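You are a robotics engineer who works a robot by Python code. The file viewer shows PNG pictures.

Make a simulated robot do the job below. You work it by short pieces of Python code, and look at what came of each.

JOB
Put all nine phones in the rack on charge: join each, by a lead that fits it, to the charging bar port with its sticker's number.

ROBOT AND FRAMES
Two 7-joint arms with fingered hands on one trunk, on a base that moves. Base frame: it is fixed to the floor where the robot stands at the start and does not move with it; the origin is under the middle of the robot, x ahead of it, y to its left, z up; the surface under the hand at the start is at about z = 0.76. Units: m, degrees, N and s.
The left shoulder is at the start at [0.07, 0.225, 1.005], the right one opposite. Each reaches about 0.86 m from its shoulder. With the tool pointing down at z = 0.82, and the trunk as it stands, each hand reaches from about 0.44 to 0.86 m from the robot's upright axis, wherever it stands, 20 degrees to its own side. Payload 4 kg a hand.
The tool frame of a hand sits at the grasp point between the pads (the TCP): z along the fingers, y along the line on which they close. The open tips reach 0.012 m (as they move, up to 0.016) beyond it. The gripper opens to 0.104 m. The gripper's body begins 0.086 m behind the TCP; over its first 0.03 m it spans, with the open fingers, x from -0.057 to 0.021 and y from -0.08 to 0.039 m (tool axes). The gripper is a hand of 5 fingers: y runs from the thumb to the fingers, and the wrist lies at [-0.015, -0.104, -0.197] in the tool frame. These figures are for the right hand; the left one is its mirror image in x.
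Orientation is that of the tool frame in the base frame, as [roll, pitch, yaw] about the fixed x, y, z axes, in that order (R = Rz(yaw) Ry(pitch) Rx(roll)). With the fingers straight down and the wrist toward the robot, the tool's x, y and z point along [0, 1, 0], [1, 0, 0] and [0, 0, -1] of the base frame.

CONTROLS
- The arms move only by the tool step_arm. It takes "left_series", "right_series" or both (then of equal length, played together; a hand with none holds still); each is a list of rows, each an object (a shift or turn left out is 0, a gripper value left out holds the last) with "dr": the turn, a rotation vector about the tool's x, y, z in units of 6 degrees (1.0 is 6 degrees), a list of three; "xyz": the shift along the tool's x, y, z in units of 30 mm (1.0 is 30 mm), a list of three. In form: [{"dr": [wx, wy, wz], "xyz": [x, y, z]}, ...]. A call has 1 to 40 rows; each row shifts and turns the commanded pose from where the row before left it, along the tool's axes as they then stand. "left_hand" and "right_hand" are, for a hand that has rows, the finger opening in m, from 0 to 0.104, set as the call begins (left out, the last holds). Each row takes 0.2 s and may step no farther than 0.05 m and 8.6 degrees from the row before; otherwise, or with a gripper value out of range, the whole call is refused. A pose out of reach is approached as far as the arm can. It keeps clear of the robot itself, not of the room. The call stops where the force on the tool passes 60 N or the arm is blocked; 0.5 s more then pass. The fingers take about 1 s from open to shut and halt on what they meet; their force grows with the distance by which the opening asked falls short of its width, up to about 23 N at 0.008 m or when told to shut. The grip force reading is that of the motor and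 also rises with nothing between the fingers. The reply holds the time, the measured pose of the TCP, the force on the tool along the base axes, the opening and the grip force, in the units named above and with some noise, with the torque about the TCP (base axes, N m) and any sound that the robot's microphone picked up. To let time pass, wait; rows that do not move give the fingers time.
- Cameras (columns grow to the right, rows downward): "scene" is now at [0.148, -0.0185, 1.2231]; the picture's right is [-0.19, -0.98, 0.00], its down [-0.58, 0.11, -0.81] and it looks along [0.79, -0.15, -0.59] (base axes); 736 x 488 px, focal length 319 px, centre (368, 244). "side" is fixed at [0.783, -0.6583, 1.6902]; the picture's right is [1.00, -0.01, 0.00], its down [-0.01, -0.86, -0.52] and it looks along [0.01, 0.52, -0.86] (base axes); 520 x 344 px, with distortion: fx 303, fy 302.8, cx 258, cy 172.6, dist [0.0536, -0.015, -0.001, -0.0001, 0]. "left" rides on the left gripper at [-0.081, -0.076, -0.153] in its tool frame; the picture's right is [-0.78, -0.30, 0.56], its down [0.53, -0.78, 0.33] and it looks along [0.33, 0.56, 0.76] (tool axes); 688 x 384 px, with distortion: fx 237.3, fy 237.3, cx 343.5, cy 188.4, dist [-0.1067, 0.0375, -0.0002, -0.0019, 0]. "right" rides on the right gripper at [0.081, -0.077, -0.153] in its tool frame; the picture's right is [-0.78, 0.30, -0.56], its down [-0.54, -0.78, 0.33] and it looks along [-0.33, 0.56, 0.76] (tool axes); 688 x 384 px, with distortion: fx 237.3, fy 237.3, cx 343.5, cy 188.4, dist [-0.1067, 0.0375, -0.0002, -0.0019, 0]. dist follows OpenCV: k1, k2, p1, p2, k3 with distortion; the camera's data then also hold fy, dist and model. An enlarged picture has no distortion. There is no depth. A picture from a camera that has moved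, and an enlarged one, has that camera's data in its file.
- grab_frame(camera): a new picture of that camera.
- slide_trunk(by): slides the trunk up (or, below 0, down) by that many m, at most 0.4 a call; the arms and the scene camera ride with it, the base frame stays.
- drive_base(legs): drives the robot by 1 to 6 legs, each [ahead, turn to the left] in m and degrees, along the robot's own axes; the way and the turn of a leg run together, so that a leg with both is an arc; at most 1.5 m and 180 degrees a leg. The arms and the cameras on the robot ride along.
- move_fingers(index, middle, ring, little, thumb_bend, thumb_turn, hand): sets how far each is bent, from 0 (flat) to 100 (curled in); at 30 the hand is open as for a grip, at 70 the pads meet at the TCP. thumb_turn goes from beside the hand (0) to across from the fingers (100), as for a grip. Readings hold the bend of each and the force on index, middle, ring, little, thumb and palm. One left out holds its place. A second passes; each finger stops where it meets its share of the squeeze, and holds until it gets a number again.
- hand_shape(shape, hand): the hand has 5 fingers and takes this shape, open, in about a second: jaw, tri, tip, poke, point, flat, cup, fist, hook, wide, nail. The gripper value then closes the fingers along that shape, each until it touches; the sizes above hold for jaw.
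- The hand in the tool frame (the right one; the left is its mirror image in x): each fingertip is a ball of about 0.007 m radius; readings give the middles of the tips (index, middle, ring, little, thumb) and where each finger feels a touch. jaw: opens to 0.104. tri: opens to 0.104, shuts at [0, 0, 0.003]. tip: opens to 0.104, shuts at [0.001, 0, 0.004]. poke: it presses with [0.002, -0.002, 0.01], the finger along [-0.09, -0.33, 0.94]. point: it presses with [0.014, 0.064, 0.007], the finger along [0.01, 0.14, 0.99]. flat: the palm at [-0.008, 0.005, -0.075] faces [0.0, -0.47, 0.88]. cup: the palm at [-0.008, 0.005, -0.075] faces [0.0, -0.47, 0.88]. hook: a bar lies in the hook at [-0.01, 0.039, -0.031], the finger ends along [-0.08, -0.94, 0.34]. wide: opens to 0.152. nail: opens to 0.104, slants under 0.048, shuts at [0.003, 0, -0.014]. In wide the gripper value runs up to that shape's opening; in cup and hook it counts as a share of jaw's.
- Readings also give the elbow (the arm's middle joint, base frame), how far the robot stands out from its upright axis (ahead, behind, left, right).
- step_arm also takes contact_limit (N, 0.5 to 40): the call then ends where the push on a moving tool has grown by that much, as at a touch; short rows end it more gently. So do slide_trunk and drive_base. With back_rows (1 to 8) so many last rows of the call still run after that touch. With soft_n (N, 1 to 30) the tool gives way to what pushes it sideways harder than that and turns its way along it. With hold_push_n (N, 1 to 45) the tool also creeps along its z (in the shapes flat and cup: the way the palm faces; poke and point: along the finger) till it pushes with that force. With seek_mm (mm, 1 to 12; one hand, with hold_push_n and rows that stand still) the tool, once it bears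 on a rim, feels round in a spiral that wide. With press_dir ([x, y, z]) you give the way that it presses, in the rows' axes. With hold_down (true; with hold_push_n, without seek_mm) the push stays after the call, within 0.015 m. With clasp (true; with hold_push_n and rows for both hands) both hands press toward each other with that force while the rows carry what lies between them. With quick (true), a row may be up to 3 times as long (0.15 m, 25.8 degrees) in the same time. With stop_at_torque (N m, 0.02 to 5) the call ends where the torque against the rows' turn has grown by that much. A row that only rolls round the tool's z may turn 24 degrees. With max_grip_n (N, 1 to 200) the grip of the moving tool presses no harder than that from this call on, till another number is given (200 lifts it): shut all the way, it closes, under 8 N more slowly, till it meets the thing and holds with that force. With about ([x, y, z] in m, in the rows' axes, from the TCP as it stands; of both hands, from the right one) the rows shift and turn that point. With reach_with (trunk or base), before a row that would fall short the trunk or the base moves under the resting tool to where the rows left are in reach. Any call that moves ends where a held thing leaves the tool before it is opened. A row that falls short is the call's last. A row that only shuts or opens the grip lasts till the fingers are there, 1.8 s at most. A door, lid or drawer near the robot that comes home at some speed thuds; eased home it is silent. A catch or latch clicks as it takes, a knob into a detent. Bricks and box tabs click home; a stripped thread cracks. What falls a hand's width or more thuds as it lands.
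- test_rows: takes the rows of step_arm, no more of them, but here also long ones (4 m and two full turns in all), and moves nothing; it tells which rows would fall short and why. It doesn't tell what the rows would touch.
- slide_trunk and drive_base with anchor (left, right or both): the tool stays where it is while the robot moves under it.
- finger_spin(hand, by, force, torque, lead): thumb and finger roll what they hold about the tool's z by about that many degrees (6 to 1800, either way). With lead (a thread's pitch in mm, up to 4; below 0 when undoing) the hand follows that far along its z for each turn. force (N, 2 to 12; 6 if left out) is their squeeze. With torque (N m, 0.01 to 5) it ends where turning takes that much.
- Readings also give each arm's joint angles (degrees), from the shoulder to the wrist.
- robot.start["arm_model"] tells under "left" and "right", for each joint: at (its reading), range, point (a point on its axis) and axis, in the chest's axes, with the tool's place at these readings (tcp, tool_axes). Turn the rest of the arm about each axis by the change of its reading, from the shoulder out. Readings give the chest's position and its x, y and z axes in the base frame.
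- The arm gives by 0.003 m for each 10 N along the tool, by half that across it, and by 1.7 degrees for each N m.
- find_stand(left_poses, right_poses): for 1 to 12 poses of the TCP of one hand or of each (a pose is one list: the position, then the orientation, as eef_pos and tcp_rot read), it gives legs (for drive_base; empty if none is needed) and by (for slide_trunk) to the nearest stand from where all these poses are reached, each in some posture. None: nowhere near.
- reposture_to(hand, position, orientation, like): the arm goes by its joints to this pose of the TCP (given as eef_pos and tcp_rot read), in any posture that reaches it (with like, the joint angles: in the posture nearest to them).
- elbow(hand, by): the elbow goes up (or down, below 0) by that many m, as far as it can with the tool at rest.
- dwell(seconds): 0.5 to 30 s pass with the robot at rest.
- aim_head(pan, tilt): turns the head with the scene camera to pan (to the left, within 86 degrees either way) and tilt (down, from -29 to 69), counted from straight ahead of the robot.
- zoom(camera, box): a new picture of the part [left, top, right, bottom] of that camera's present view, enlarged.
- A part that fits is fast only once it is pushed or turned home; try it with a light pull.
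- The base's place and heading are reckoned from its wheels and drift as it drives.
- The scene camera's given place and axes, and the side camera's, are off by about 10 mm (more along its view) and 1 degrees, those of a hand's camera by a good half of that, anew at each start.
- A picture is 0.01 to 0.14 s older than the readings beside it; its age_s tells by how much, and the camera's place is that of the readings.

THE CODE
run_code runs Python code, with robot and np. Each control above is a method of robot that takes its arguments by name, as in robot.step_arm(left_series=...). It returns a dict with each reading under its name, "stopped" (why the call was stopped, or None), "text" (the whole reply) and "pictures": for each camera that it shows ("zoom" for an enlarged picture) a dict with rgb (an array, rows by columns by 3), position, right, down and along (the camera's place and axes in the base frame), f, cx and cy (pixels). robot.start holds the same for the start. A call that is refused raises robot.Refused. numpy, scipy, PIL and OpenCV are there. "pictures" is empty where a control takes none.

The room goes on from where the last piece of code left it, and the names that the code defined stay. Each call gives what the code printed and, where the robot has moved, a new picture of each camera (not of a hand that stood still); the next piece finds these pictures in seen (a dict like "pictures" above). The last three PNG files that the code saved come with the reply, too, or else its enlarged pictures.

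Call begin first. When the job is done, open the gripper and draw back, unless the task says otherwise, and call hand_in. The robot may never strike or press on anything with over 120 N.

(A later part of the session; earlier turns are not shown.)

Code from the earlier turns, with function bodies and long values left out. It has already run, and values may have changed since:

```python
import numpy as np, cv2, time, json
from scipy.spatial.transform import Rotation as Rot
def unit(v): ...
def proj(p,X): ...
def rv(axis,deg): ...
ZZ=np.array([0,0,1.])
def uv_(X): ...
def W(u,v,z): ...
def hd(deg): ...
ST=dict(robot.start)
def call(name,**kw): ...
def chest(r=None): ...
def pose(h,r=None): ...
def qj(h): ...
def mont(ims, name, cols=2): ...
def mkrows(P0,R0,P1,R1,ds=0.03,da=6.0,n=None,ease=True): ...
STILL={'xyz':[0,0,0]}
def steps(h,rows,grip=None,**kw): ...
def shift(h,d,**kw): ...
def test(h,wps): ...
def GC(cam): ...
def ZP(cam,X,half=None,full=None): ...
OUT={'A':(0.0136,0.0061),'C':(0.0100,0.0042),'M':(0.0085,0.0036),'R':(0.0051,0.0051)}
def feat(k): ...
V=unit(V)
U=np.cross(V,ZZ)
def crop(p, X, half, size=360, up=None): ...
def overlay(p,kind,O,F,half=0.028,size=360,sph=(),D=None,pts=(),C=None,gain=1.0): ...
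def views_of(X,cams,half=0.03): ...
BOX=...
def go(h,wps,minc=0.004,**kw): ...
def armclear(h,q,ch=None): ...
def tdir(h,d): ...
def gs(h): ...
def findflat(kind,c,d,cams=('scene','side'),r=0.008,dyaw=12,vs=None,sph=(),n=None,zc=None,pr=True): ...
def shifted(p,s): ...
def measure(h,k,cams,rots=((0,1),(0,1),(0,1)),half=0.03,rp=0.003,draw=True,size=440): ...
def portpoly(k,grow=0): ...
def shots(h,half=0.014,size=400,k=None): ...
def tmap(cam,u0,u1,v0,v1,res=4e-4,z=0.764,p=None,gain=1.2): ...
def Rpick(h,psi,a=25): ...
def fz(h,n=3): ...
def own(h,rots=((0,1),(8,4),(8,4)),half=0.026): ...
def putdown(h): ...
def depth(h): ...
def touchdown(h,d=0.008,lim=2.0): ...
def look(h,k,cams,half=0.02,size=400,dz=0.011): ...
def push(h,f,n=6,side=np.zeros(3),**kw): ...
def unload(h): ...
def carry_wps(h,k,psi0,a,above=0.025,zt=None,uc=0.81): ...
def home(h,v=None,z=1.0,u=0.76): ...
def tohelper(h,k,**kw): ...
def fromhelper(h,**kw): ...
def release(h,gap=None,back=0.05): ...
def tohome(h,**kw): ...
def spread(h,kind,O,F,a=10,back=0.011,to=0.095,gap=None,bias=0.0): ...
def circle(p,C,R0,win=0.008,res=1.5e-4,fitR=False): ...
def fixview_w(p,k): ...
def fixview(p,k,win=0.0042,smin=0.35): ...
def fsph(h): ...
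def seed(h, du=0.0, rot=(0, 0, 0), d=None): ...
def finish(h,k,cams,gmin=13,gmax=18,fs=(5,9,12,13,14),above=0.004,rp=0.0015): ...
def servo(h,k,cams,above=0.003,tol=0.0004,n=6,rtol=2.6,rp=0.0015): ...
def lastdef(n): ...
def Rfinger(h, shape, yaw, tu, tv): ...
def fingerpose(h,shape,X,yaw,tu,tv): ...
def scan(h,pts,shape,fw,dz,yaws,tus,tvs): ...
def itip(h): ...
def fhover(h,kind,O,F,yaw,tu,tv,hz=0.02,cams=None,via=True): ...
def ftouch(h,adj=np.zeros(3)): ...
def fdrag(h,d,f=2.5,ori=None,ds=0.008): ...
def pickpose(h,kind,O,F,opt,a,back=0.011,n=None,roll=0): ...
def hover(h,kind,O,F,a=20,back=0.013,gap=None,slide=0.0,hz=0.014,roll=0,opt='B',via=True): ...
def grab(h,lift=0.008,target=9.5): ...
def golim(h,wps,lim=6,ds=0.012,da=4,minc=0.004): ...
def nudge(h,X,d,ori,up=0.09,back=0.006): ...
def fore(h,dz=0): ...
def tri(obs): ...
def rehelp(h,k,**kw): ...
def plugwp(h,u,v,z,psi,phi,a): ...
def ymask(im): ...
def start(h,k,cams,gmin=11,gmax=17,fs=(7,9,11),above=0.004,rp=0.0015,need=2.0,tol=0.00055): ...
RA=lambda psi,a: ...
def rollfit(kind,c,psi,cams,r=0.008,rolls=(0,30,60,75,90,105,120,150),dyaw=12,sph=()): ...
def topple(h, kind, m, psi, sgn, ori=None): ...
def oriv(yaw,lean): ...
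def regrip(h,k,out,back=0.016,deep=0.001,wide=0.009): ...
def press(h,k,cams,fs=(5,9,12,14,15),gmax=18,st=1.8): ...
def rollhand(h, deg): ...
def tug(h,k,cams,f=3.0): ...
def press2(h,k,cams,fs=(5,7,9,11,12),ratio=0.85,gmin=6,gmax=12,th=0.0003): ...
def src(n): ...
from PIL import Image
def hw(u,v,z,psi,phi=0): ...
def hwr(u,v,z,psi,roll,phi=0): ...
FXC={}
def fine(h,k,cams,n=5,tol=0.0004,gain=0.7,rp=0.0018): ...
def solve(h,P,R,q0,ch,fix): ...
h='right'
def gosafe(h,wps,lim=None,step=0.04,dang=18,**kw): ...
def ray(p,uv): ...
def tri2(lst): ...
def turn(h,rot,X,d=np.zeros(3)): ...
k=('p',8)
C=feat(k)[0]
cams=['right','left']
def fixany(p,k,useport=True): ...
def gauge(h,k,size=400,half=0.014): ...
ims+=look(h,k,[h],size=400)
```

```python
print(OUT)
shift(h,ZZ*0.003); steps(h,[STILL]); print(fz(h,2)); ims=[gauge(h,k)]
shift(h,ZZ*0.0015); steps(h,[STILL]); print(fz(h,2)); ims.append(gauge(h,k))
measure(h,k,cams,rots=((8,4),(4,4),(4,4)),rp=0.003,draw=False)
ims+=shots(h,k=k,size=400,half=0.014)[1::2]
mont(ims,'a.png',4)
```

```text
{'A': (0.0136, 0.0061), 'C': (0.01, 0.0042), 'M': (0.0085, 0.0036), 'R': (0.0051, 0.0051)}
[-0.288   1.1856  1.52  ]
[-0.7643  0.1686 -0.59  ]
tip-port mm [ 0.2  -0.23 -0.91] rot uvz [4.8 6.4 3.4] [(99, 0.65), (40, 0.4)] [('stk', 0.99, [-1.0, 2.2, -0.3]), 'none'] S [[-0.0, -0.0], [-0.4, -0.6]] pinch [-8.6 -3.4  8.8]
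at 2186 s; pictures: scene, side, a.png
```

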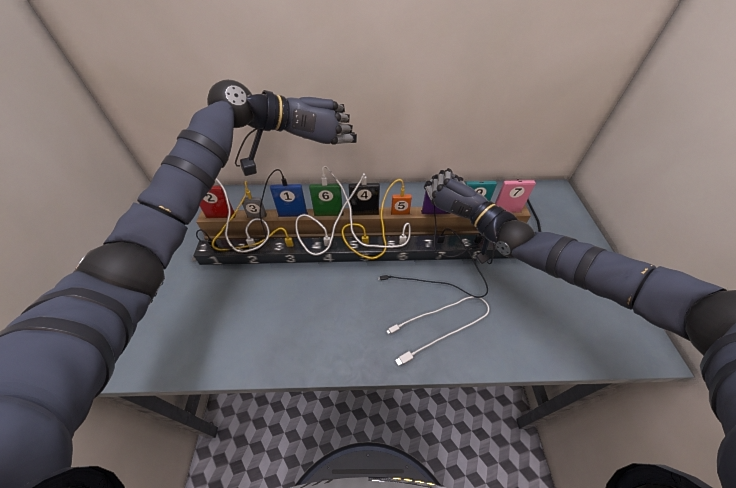

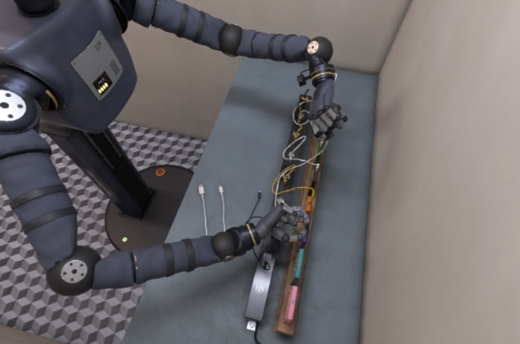

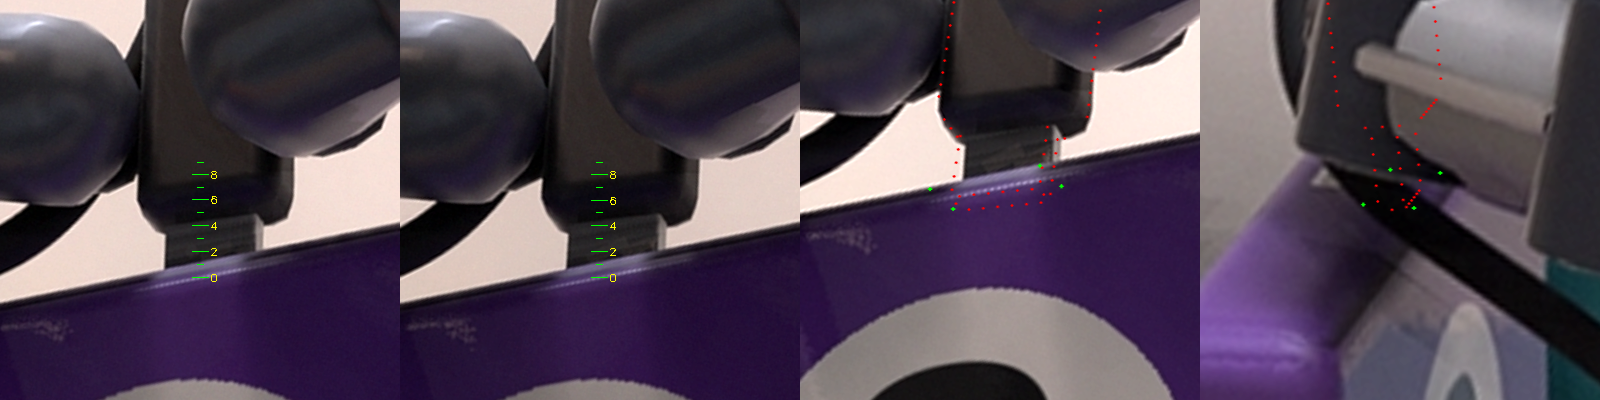

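```python
print(depth(h), uv_(pose(h)[0]), GC('left')['position'], FXC[(k,'left')], chest()[0], ST['robot x, y, heading'] if 'robot x, y, heading' in ST else '')
ims=[]
for n in (8,9,7):
    kk=('p',n); Cn=feat(kk)[0]; p=ZP('left',Cn,0.03); q=crop(p,Cn,0.025,400); im=np.clip(q['rgb']*1.4,0,255).astype(np.uint8).copy()
    for X in portpoly(kk): x,y=proj(q,X); cv2.circle(im,(int(x),int(y)),2,(0,255,0),-1)
    ims.append(im); print(n,fixview(p,kk).get('fx'))
p=ZP('side',C,0.06); ims.append(np.clip(crop(p,C,0.05,400)['rgb']*1.2,0,255).astype(np.uint8))
mont(ims,'a.png',4)
```

```text
3.9000000000000146 [ 0.985  -0.1368  0.9342] [0.9248 0.028  1.0388] (array([0.9237, 0.0298, 1.0373]), array([-0.0001, -0.0003,  0.001 ])) [ 0.2828 -0.0161  1.2063] [0.2829, -0.0148, -14.9]
8 ('fail', 0.22)
9 ('fail', 0.32)
7 (0.37, [-0.0, 0.8, -3.9])
at 2186 s; pictures: a.png
```

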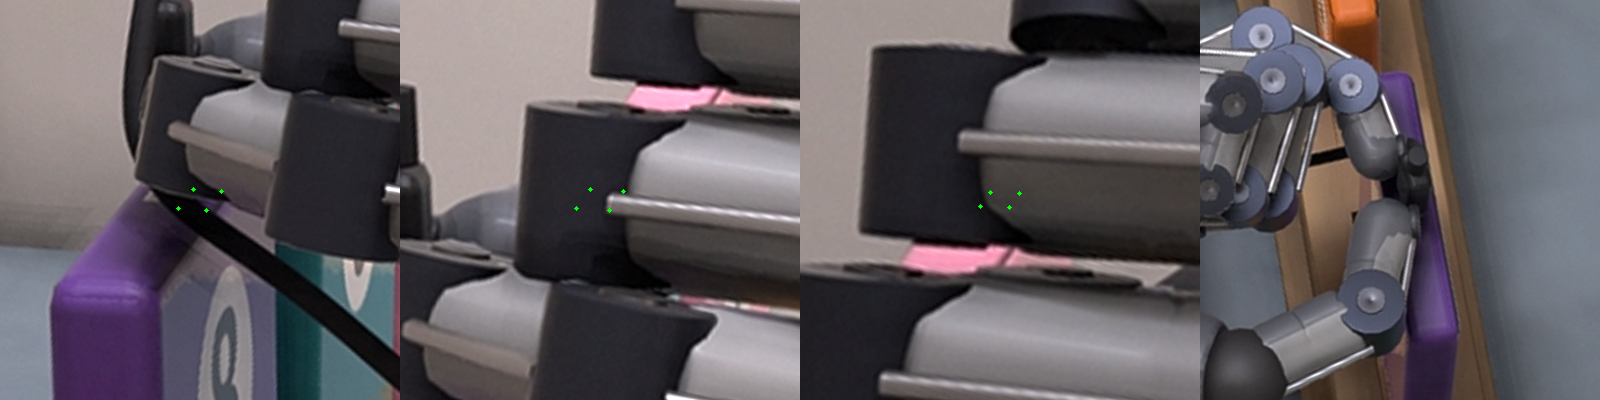

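```python
ims=[]
for i in range(2):
    shift(h,ZZ*0.0012); f=fz(h,3); print(np.round(f,2),round(depth(h),1)); ims.append(gauge(h,k))
gs(h); ims+=look(h,k,cams,size=400)
mont(ims,'a.png',4)
```

```text
[-0.1   0.08 -0.22] 2.9
sticker not found (np.float64(0.016622913535330016), 1.0)
[-0.28  0.19  0.04] 1.2
gap 0.0033 motor 8.9 ff [9.3, 0.0, 0.0, 0.0, 8.9] tips [0.0037, 0.0079, -0.0133] [0.0019, -0.013, -0.0144] touch ([0.0013, 0.0023, -0.0081], [-0.0012, -0.0088, -0.0068]) F [-0.7, 0.1, -0.8] z 0.9369
at 2189 s; pictures: scene, side, a.png
```

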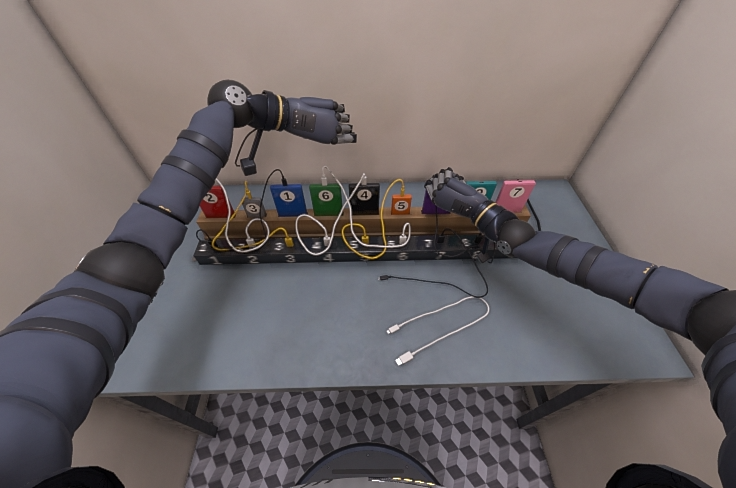

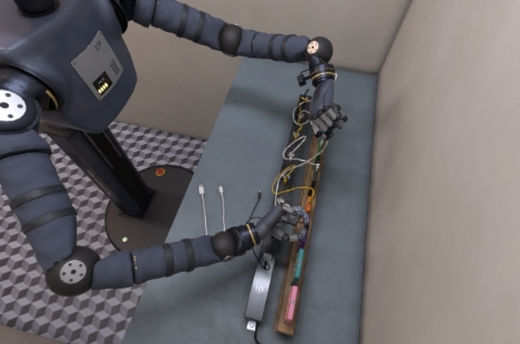

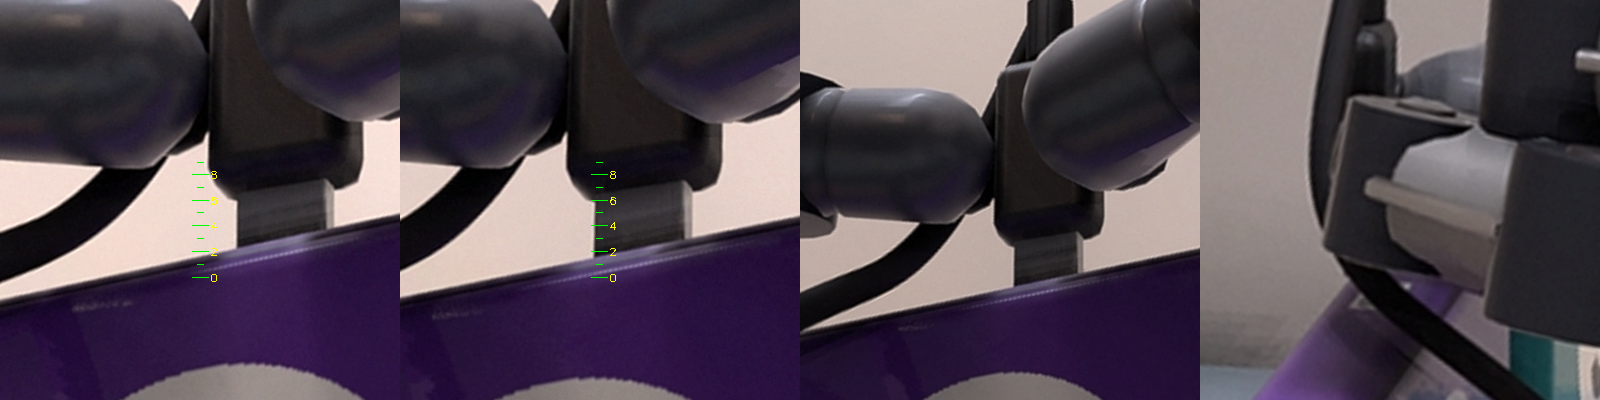

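```python
def boxpts(n):
    lo,hi=BOX['ph%d'%n]; return [W(u,v,z) for u in (lo[0],hi[0]) for v in (lo[1],hi[1]) for z in (hi[2],hi[2]-0.05)]
ims=[]
X=C-V*0.03-ZZ*0.02
for cam in ('side','scene','right','left'):
    p=ZP(cam,X,0.09); q=crop(p,X,0.08,450); im=np.clip(q['rgb']*1.3,0,255).astype(np.uint8).copy()
    for n in (8,9):
        for Y in boxpts(n): x,y=proj(q,Y); cv2.circle(im,(int(x),int(y)),2,(0,255,0),-1)
    ims.append(im)
mont(ims,'a.png',4)
S=C-U*0.00705-ZZ*0.0275; ps=ZP('right',S,0.03); r_=circle(ps,S,0.01725); print(uv_(r_[0]-S)*1000,r_[1:])
C9=feat(('p',9))[0]; S=C9-U*0.00705-ZZ*0.0275; ps=ZP('right',S,0.03); r_=circle(ps,S,0.01725); print(uv_(r_[0]-S)*1000,r_[1:])
```

```text
[ 0.     -1.9937 -0.3875] (np.float64(0.016983299319089876), 1.0)
[ 0.     -0.4295 -1.0679] (np.float64(0.01699274354347113), 0.6833333333333333)
at 2189 s; pictures: a.png
```

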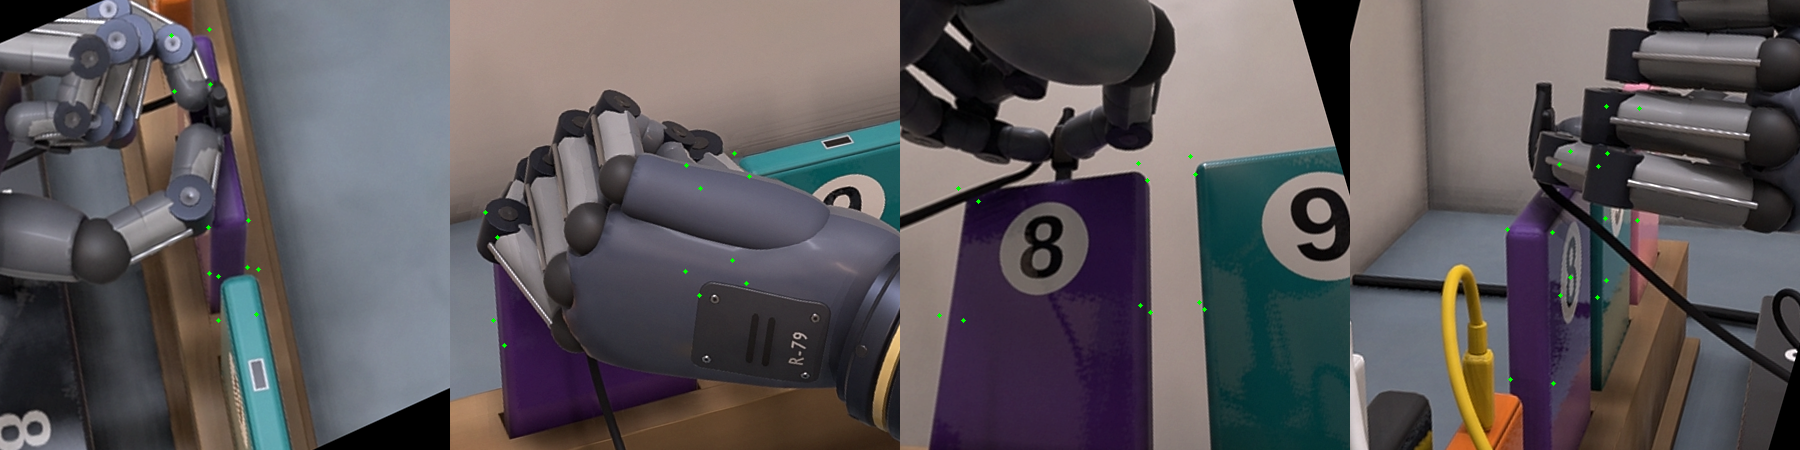

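```python
code='''
def wiggle(h,k,f,rots,grip=9.0,n=2,X=None):
    X=feat(k)[0] if X is None else X; P0,R0=pose(h); Pa,Ra=P0,R0; rows=[]
    for rot in list(rots)+[(0,0,0)]:
        Q=Rot.from_rotvec(np.radians(W(*rot))).as_matrix(); Pb,Rb=X+Q@(P0-X),Q@R0; rows+=mkrows(Pa,Ra,Pb,Rb,n=n)+[STILL]; Pa,Ra=Pb,Rb
    r=steps(h,rows+[STILL]*2,hold_push_n=f,press_dir=tdir(h,-ZZ),grip=0.0,max_grip_n=float(grip))
    print('wiggle',f,'hand depth',round(depth(h),1),'F',np.round(uv_(r.get(h+'_mean force',[0,0,0])),1),'gap',r[h+'_finger_gap'],'heard',r.get('heard'),r['stopped'])
    return r
def gauge(h,k,size=400,half=0.014):
    C=feat(k)[0]; X=C+ZZ*0.006; S=C-U*0.00705-ZZ*0.0275; p=ZP(h,C-ZZ*0.012,0.04); r_=circle(p,S,0.01725)
    if r_ and r_[2]>0.45:
        e=S-r_[0]; ds=unit(p['position']-S); e-=ds*(e@ds); p=shifted(p,e); print('  gauge fix',np.round(uv_(e)*1000,1),round(r_[1]*1000,2),round(r_[2],2))
    q=crop(p,X,half,size); im=np.clip(q['rgb']*1.8,0,255).astype(np.uint8).copy()
    for mm in range(0,10,1):
        x,y=proj(q,C+ZZ*mm/1000); cv2.line(im,(int(x)-(8 if mm%2==0 else 3),int(y)),(int(x)+(8 if mm%2==0 else 3),int(y)),(0,255,0),1)
        if mm%2==0: cv2.putText(im,str(mm),(int(x)+10,int(y)+4),0,0.35,(255,255,0),1)
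    return im
'''
open('lib48.py','w').write(code); exec(code,globals())
ims=[gauge(h,k)]
touchdown(h,0.005,2.0); ims.append(gauge(h,k)); print(fz(h,2))
mont(ims,'a.png',4)
```

```text
gauge fix [-0.9  1.5  0.1] 17.0 1.0
touchdown True hand depth 4.2 heard None
  gauge fix [-0.1  0.   0.2] 17.05 1.0
[-0.0294  0.1576  0.87  ]
at 2191 s; pictures: scene, side, a.png
```

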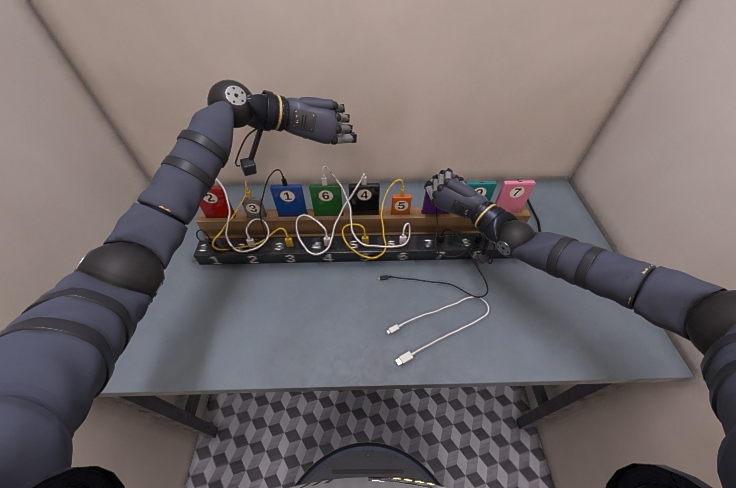

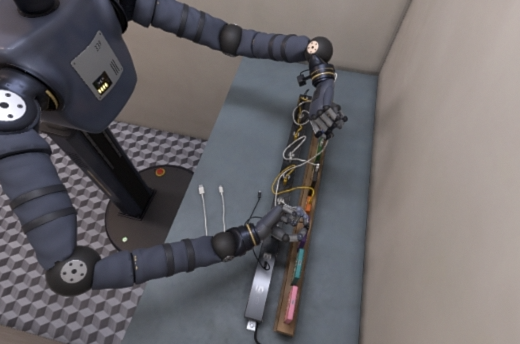

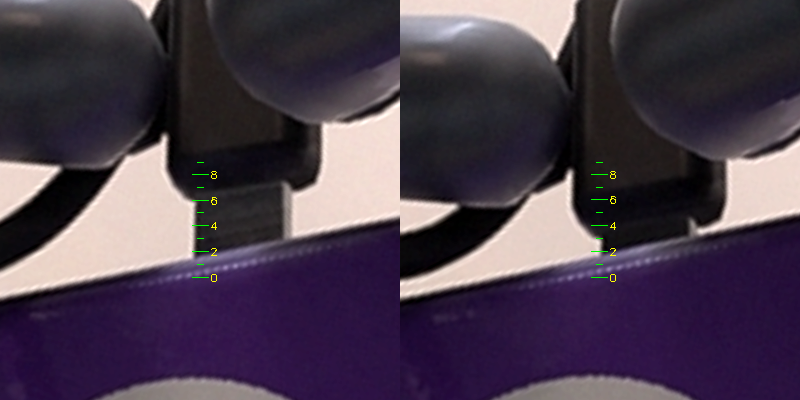

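```python
print(uv_(pose(h)[0]),depth(h))
X=C+ZZ*0.004
ims=[]
for cam,half in (('right',0.016),('right',0.045),('left',0.016),('side',0.025)):
    p=ZP(cam,X,half*1.2); q=crop(p,X,half,450); ims.append(np.clip(q['rgb']*1.9,0,255).astype(np.uint8))
mont(ims,'a.png',4)
```

```text
[ 0.9863 -0.1356  0.934 ] 4.0999999999999925
at 2191 s; pictures: a.png
```

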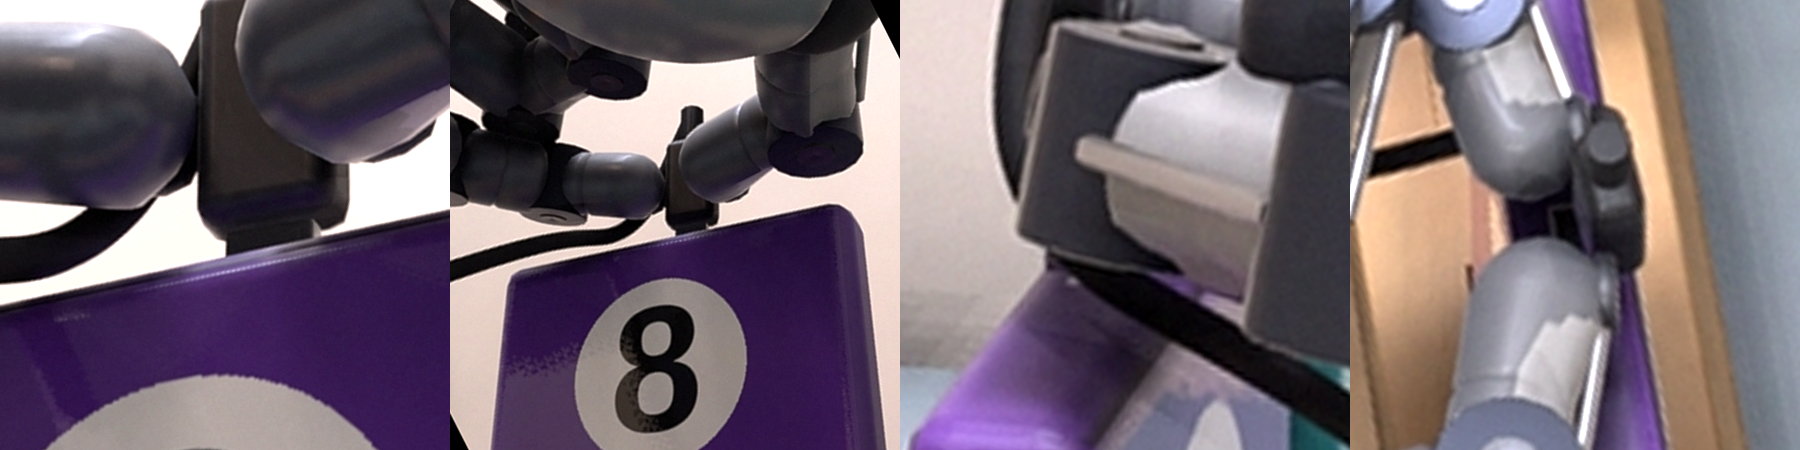

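```python
steps(h,[STILL]*2,grip=0.0,max_grip_n=7.0)
shift(h,ZZ*0.014,ds=0.005); shift(h,-U*0.05+ZZ*0.025,ds=0.008); gs(h)
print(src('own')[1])
ims=own(h)
mont(ims,'a.png',2)
Image.fromarray(ZP('side',W(0.88,-0.17,0.86),0.14)['rgb']).save('b.png')
```

```text
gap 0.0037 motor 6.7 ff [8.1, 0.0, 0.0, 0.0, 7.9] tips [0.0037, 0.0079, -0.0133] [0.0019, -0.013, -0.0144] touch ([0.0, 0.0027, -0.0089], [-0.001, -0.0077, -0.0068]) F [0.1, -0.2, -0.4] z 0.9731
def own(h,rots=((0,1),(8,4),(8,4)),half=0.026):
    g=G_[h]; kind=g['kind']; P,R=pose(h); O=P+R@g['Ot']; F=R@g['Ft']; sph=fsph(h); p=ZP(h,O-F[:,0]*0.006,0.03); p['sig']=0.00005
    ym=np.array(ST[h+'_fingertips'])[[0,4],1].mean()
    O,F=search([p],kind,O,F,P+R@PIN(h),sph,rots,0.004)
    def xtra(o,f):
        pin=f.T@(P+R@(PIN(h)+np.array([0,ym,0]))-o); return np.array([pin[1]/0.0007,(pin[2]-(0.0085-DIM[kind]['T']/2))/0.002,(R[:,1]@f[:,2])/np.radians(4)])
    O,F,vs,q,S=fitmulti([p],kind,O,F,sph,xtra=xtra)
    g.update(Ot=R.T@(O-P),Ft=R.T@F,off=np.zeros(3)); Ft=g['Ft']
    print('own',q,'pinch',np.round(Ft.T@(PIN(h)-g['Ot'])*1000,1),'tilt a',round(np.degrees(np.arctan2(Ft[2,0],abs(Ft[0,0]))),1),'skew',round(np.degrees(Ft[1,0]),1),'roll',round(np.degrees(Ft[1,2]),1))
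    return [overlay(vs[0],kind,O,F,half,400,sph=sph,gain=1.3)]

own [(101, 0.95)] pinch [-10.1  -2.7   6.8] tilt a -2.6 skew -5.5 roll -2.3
at 2195 s; pictures: scene, right, side, a.png, b.png
```

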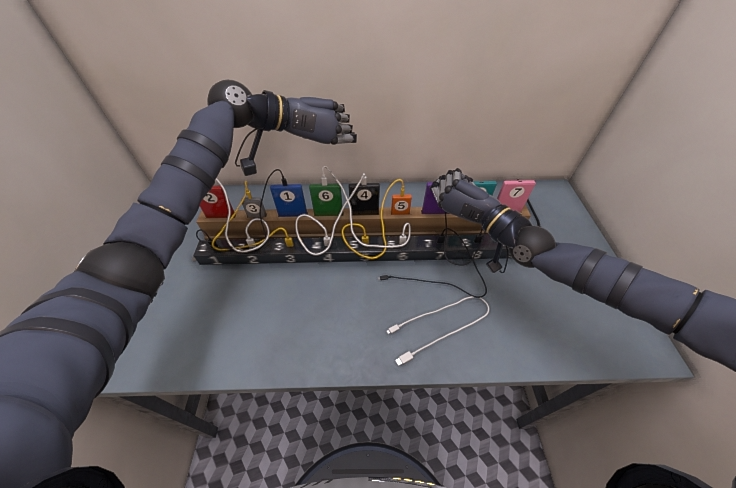

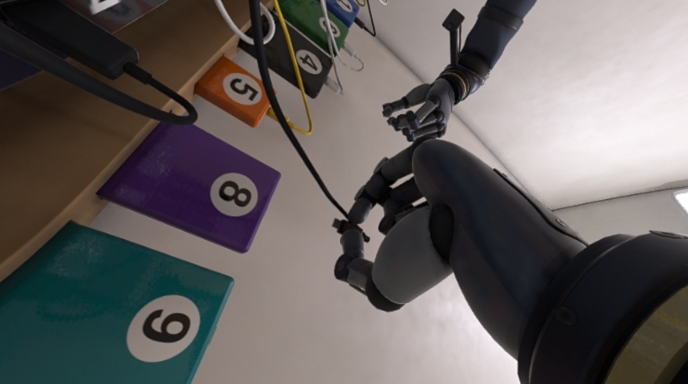

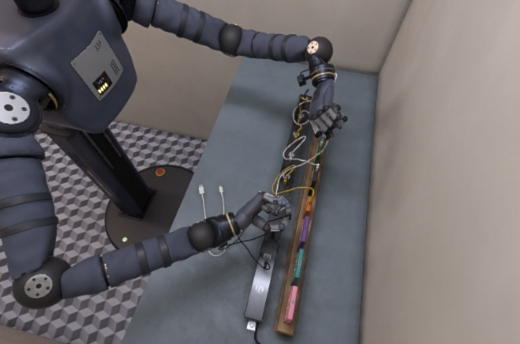

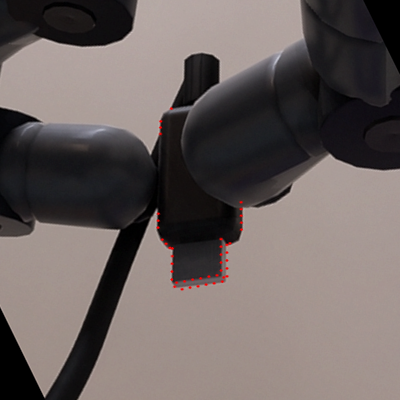

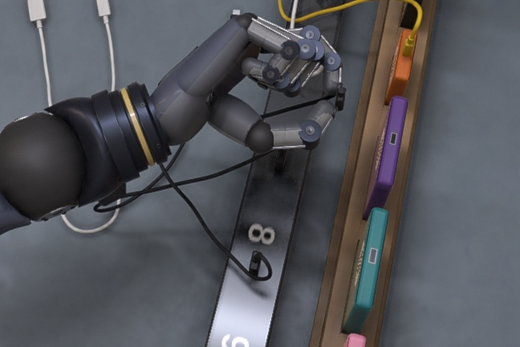

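```python
gosafe(h,[plugwp(h,0.85,-0.14,1.02,180,75,0),plugwp(h,0.74,-0.19,1.0,180,35,0),plugwp(h,0.66,-0.25,0.92,180,0,0)],ds=0.012); gs(h)
ims=own(h)
X=pose(h)[0]
ims+=[cv2.resize(ZP('left',X+U*0.08-ZZ*0.04,0.12)['rgb'],(716,400))]
Image.fromarray(np.hstack(ims)).save('a.png')
Image.fromarray(ZP('side',W(0.78,-0.22,0.84),0.17)['rgb']).save('b.png')
```

```text
wp [ 0.8607 -0.1379  1.0291] elbow [ 0.4827 -0.4711  1.1788] [  80.   67. -101.  120.  -23.  -16.   22.] (0.046, 'forearm0.0', 'wallR')
wp [ 0.7547 -0.1872  1.0018] elbow [ 0.4281 -0.4878  1.2544] [ 128.   75. -140.  125.  104.  -26.  -66.] (0.0278, 'forearm0.0', 'wallR')
wp [ 0.6736 -0.2473  0.9113] elbow [ 0.4345 -0.4897  1.2121] [ 107.   76. -126.  110.  125.  -55.  -76.] (0.0263, 'forearm0.0', 'wallR')
gap 0.0022 motor 6.7 ff [6.9, 0.0, 0.0, 0.0, 6.6] tips [0.0034, 0.008, -0.0128] [0.0015, -0.0122, -0.0152] touch ([0.0, 0.0043, -0.0073], [-0.002, -0.0072, -0.0066]) F [0.0, 0.4, -0.4] z 0.9113
own [(122, 0.76)] pinch [-12.6  -2.9   8.6] tilt a 7.0 skew -1.8 roll 3.6
Traceback (most recent call last):
  File "code299", line 4, in <module>
    ims+=[cv2.resize(ZP('left',X+U*0.08-ZZ*0.04,0.12)['rgb'],(716,400))]
                     ~~~~~~~~~~~~~~~~~~~~~~~~~~~~~~~~^^^^^^^
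TypeError: 'NoneType' object is not subscriptable
at 2209 s; pictures: scene, right, side, 4614_zoom.png
```

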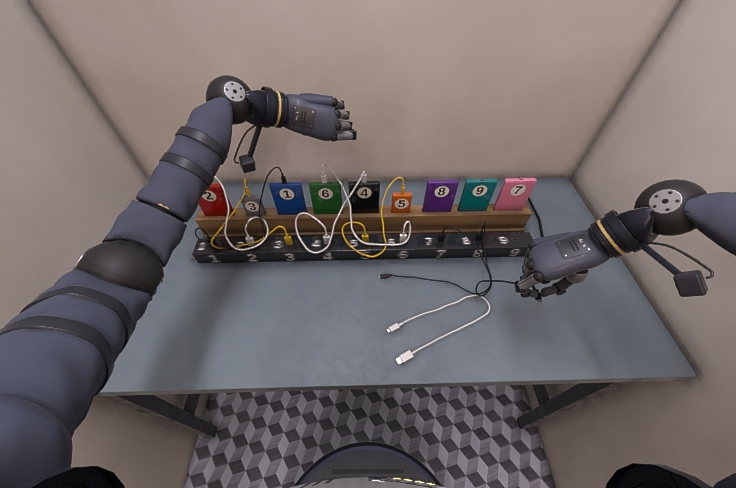

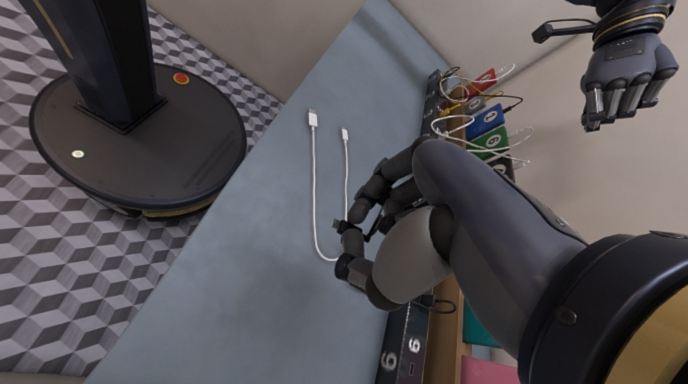

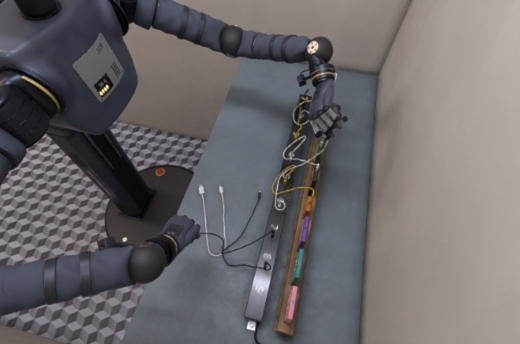

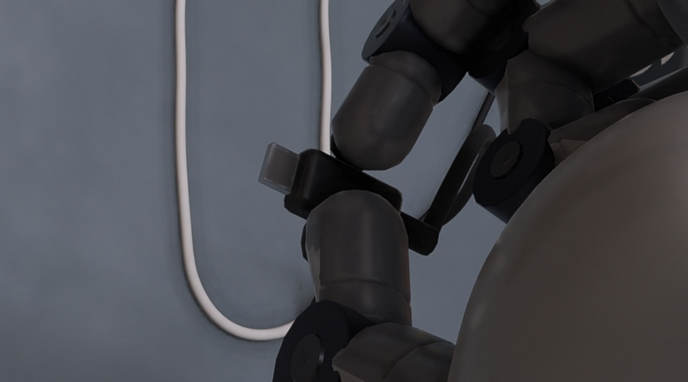

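```python
go(h,[plugwp(h,0.645,-0.275,0.82,180,0,0),plugwp(h,0.635,-0.28,0.772,180,0,0)],ds=0.025); gs(h)
ims=putdown(h); print(uv_(ST['right_elbow']),armclear(h,qj(h)))
mont([np.clip(i*1.6,0,255).astype(np.uint8) for i in ims],'a.png',2)
Image.fromarray(ZP('side',W(0.76,-0.22,0.80),0.17)['rgb']).save('b.png')
```

```text
gap 0.0021 motor 7.3 ff [6.7, 0.1, 0.1, 0.0, 6.8] tips [0.0034, 0.008, -0.0128] [0.0015, -0.0121, -0.0142] touch ([-0.0014, 0.0046, -0.007], [-0.0017, -0.007, -0.0069]) F [-0.8, 0.3, 0.3] z 0.7672
M score 0.4 mid [ 0.6456 -0.2722  0.7625] hd -168.1 [(144, 0.4)]
[ 0.4475 -0.4831  1.1682] ((0.0343, 'forearm0.0', 'wallR'), array([ 0.6494, -0.2732,  0.7715]))
at 2215 s; pictures: scene, right, side, a.png, b.png
```

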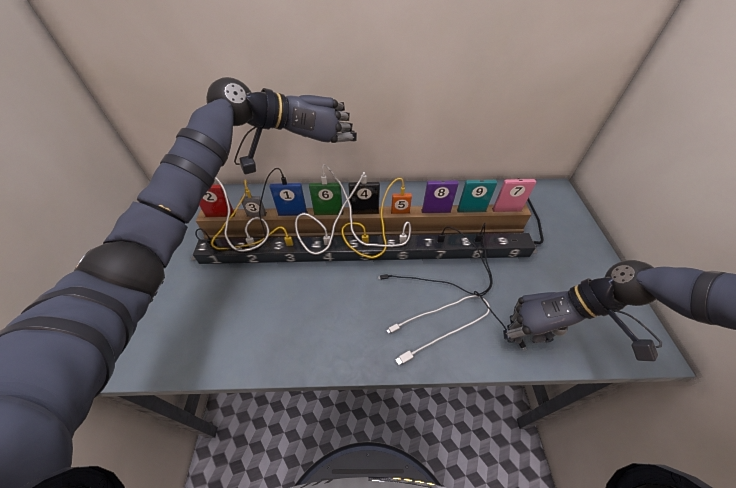

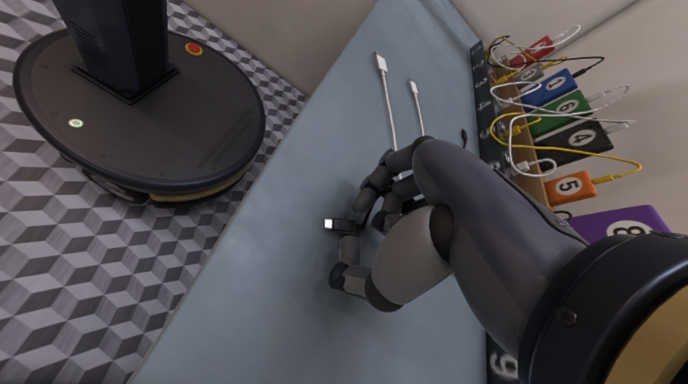

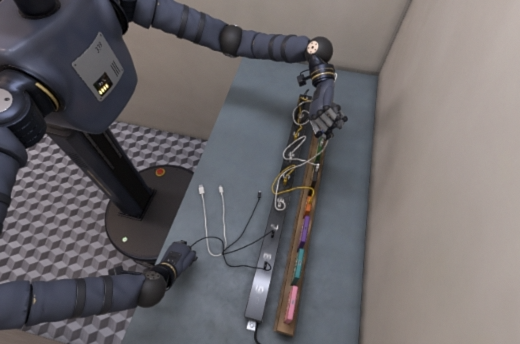

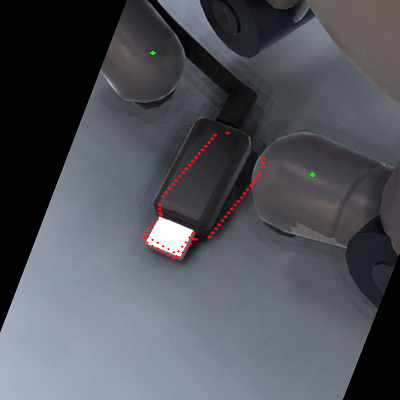

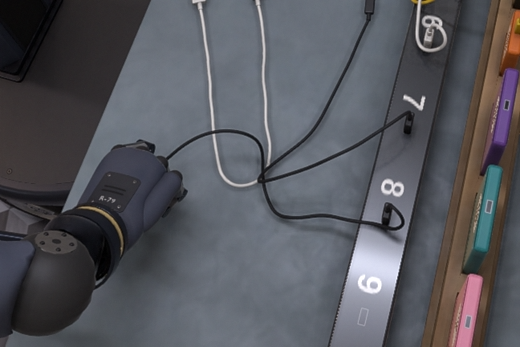

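```python
shift(h,ZZ*0.03,ds=0.01); shift(h,ZZ*0.03+U*0.01-V*0.02,ds=0.012); call('dwell',seconds=1.0)
X=W(0.645,-0.272,0.763)
ims=[np.clip(crop(p,X,0.03,450)['rgb']*1.7,0,255).astype(np.uint8) for p in views_of(X,['right','scene','side'],0.04)]
O,F,vs=findflat('M',X,hd(-150),cams=['right'],r=0.008,dyaw=24,sph=fsph(h))
ims.append(overlay(vs[0],'M',O,F,0.03,450,gain=1.7))
mont(ims,'a.png',4)
Image.fromarray(tmap('scene',0.56,1.0,-0.48,0.1,res=0.0008)).save('b.png')
```

```text
M score 0.13 mid [ 0.6386 -0.2758  0.7625] hd -174.8 [(150, 0.24)]
at 2219 s; pictures: scene, right, side, a.png, b.png
```

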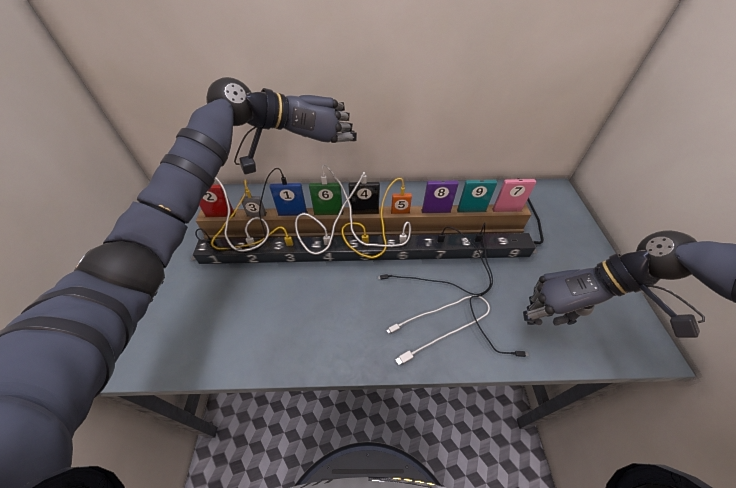

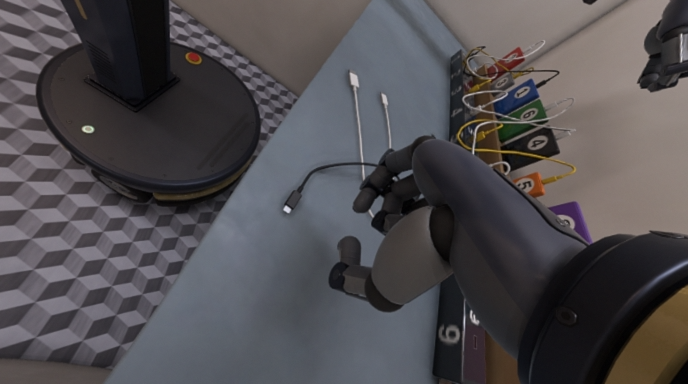

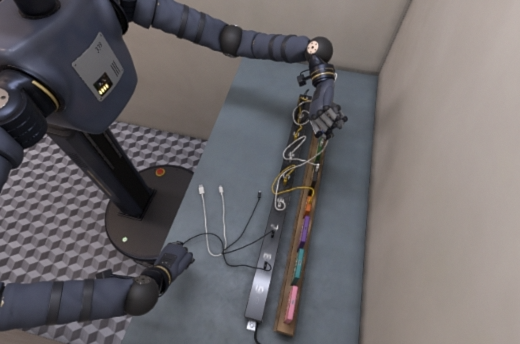

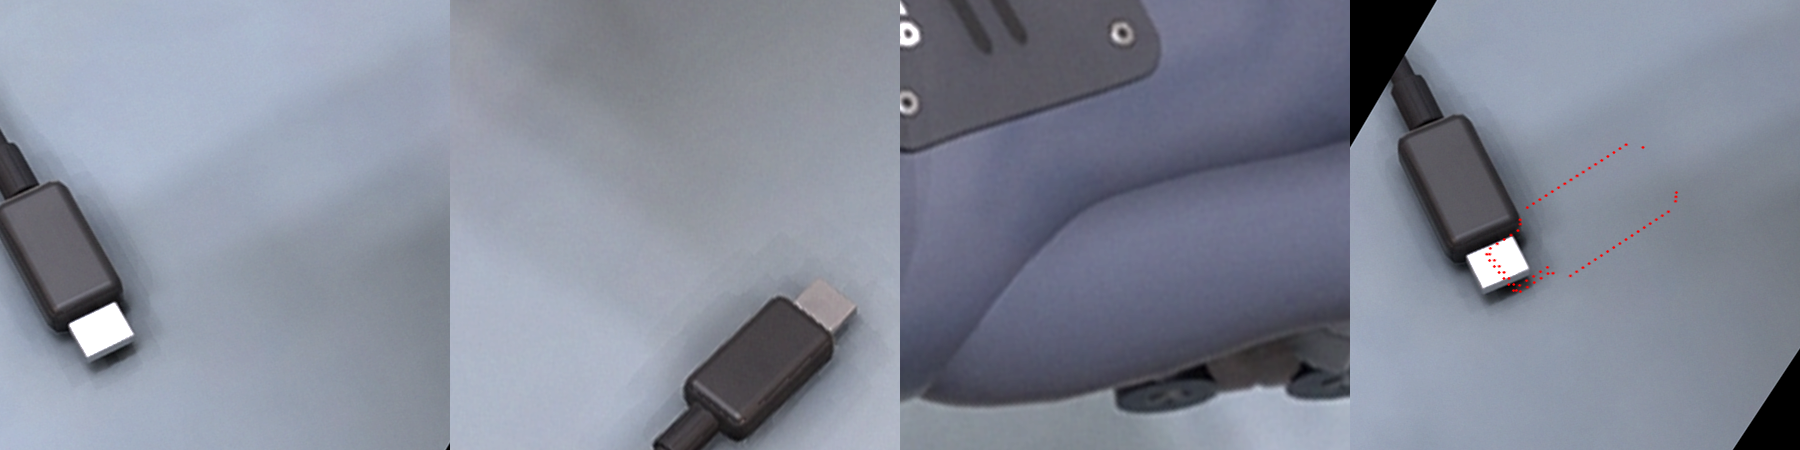

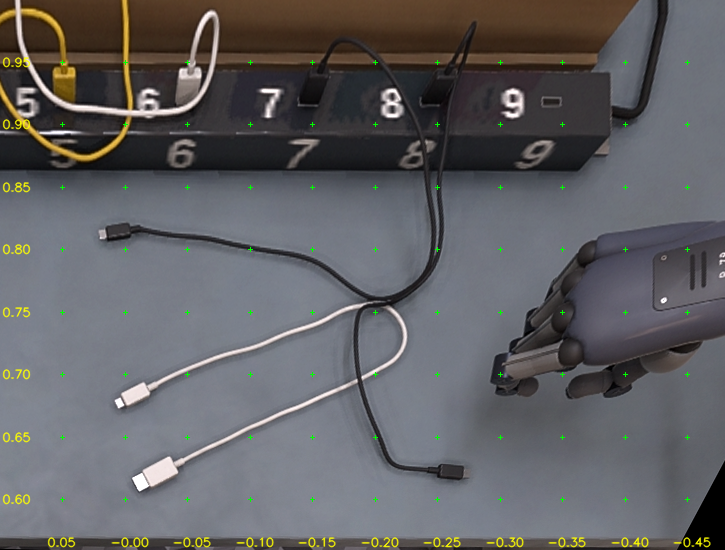

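```python
O,F,vs=findflat('M',W(0.622,-0.26,0),hd(-92),cams=['right'],r=0.008,dyaw=12,sph=fsph(h))
gosafe('right',[(W(0.72,-0.30,0.95),Rpick('right',150,10)),(W(0.80,-0.33,1.08),Rpick('right',120,25))])
fromhelper('left',v=0.12,z=1.02,u=0.74); print(uv_(ST['left_elbow']),np.round(qj('left')))
h='left'
for a in (0,):
    P,R=pickpose(h,'M',O,F,'B',a,0.014)
    wps=[(W(0.68,-0.08,0.95),Rpick(h,-90,5)),(P+ZZ*0.10,R),(P,R)]
    print(test(h,wps))
```

```text
M score 0.66 mid [ 0.6244 -0.263   0.7625] hd -96.3 [(151, 0.95)]
wp [ 0.7203 -0.3012  0.9512] elbow [ 0.419  -0.4936  1.2086] [  95.   80. -107.   99.  125.  -58.  -52.] (0.0221, 'forearm0.0', 'wallR')
wp [ 0.8004 -0.3305  1.0803] elbow [ 0.4501 -0.4843  1.2338] [ 104.   73. -101.   82.  130.  -68.  -21.] (0.033, 'forearm0.0', 'wallR')
[0.5947 0.4233 1.0397] [  53.   30.  -50.  131.   38. -107.   72.]
left hand would fall short: row 5, 6, 7 (row 5: the arm would meet the robot's body; short by 0.017 m and 1.0 degrees; no clear posture reaches the last pose from here; with reach_with the robot looks for a place from which the rows are in reach)
left fingertips at the last pose, as now bent (base frame): [[0.562, -0.409, 0.766], [0.544, -0.391, 0.799], [0.547, -0.375, 0.808], [0.55, -0.364, 0.814], [0.525, -0.396, 0.767]]
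at 2232 s; pictures: scene, right, left, side, 4643_zoom.png
```

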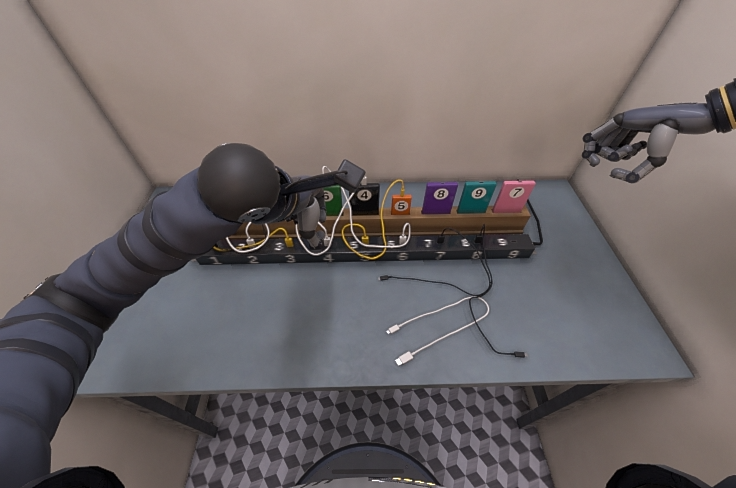

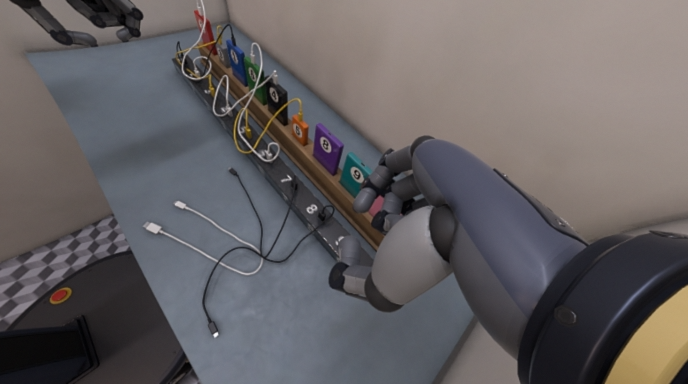

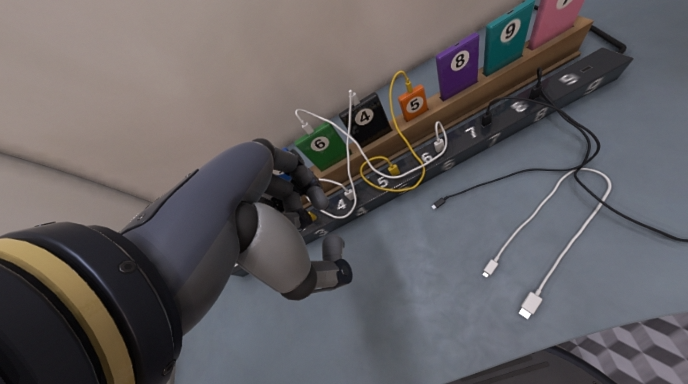

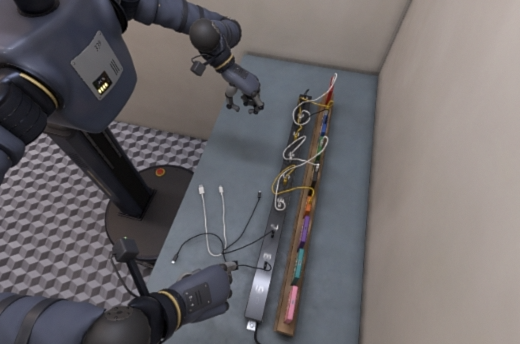

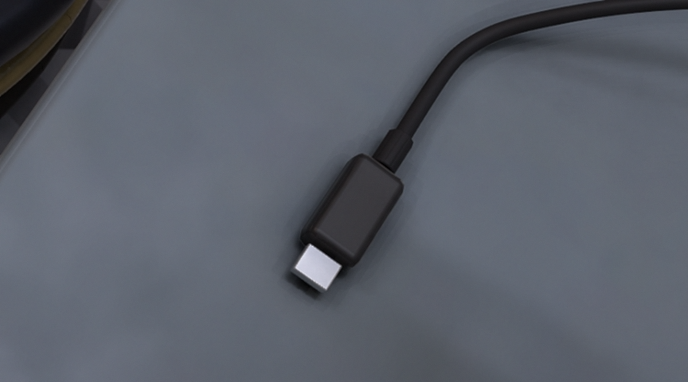

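```python
def p6(P,R): return [float(x) for x in P]+[float(x) for x in np.degrees(Rot.from_matrix(R).as_euler('xyz'))]
r=robot.find_stand(left_poses=[p6(P,R),p6(P+ZZ*0.08,R)]); print(r['text'][:400])
h='right'
P,R=pickpose(h,'M',O,F,'A',0,0.010); print(uv_(P))
Q=rv(ZZ,-90); P2=W(0.625,-0.22,0.77)
wps=[(W(0.72,-0.28,0.97),Rpick(h,90,5)),(P+ZZ*0.08,R),(P,R),(P+ZZ*0.03,R),(P2+ZZ*0.02,Q@R),(P2,Q@R)]
print(test(h,wps)); print(np.round(qj(h)))
```

```text
legs: [[0.0, -90.0], [0.15, 0.0], [0.0, 90.0]]
by: 0.0
[ 0.6242 -0.2654  0.752 ]
every row is in reach
right fingertips at the last pose, as now bent (base frame): [[0.551, -0.384, 0.783], [0.547, -0.36, 0.817], [0.533, -0.351, 0.825], [0.523, -0.346, 0.831], [0.563, -0.35, 0.784]]
[ 104.   73. -101.   82.  130.  -68.  -20.]
at 2232 s; pictures: scene, side
```

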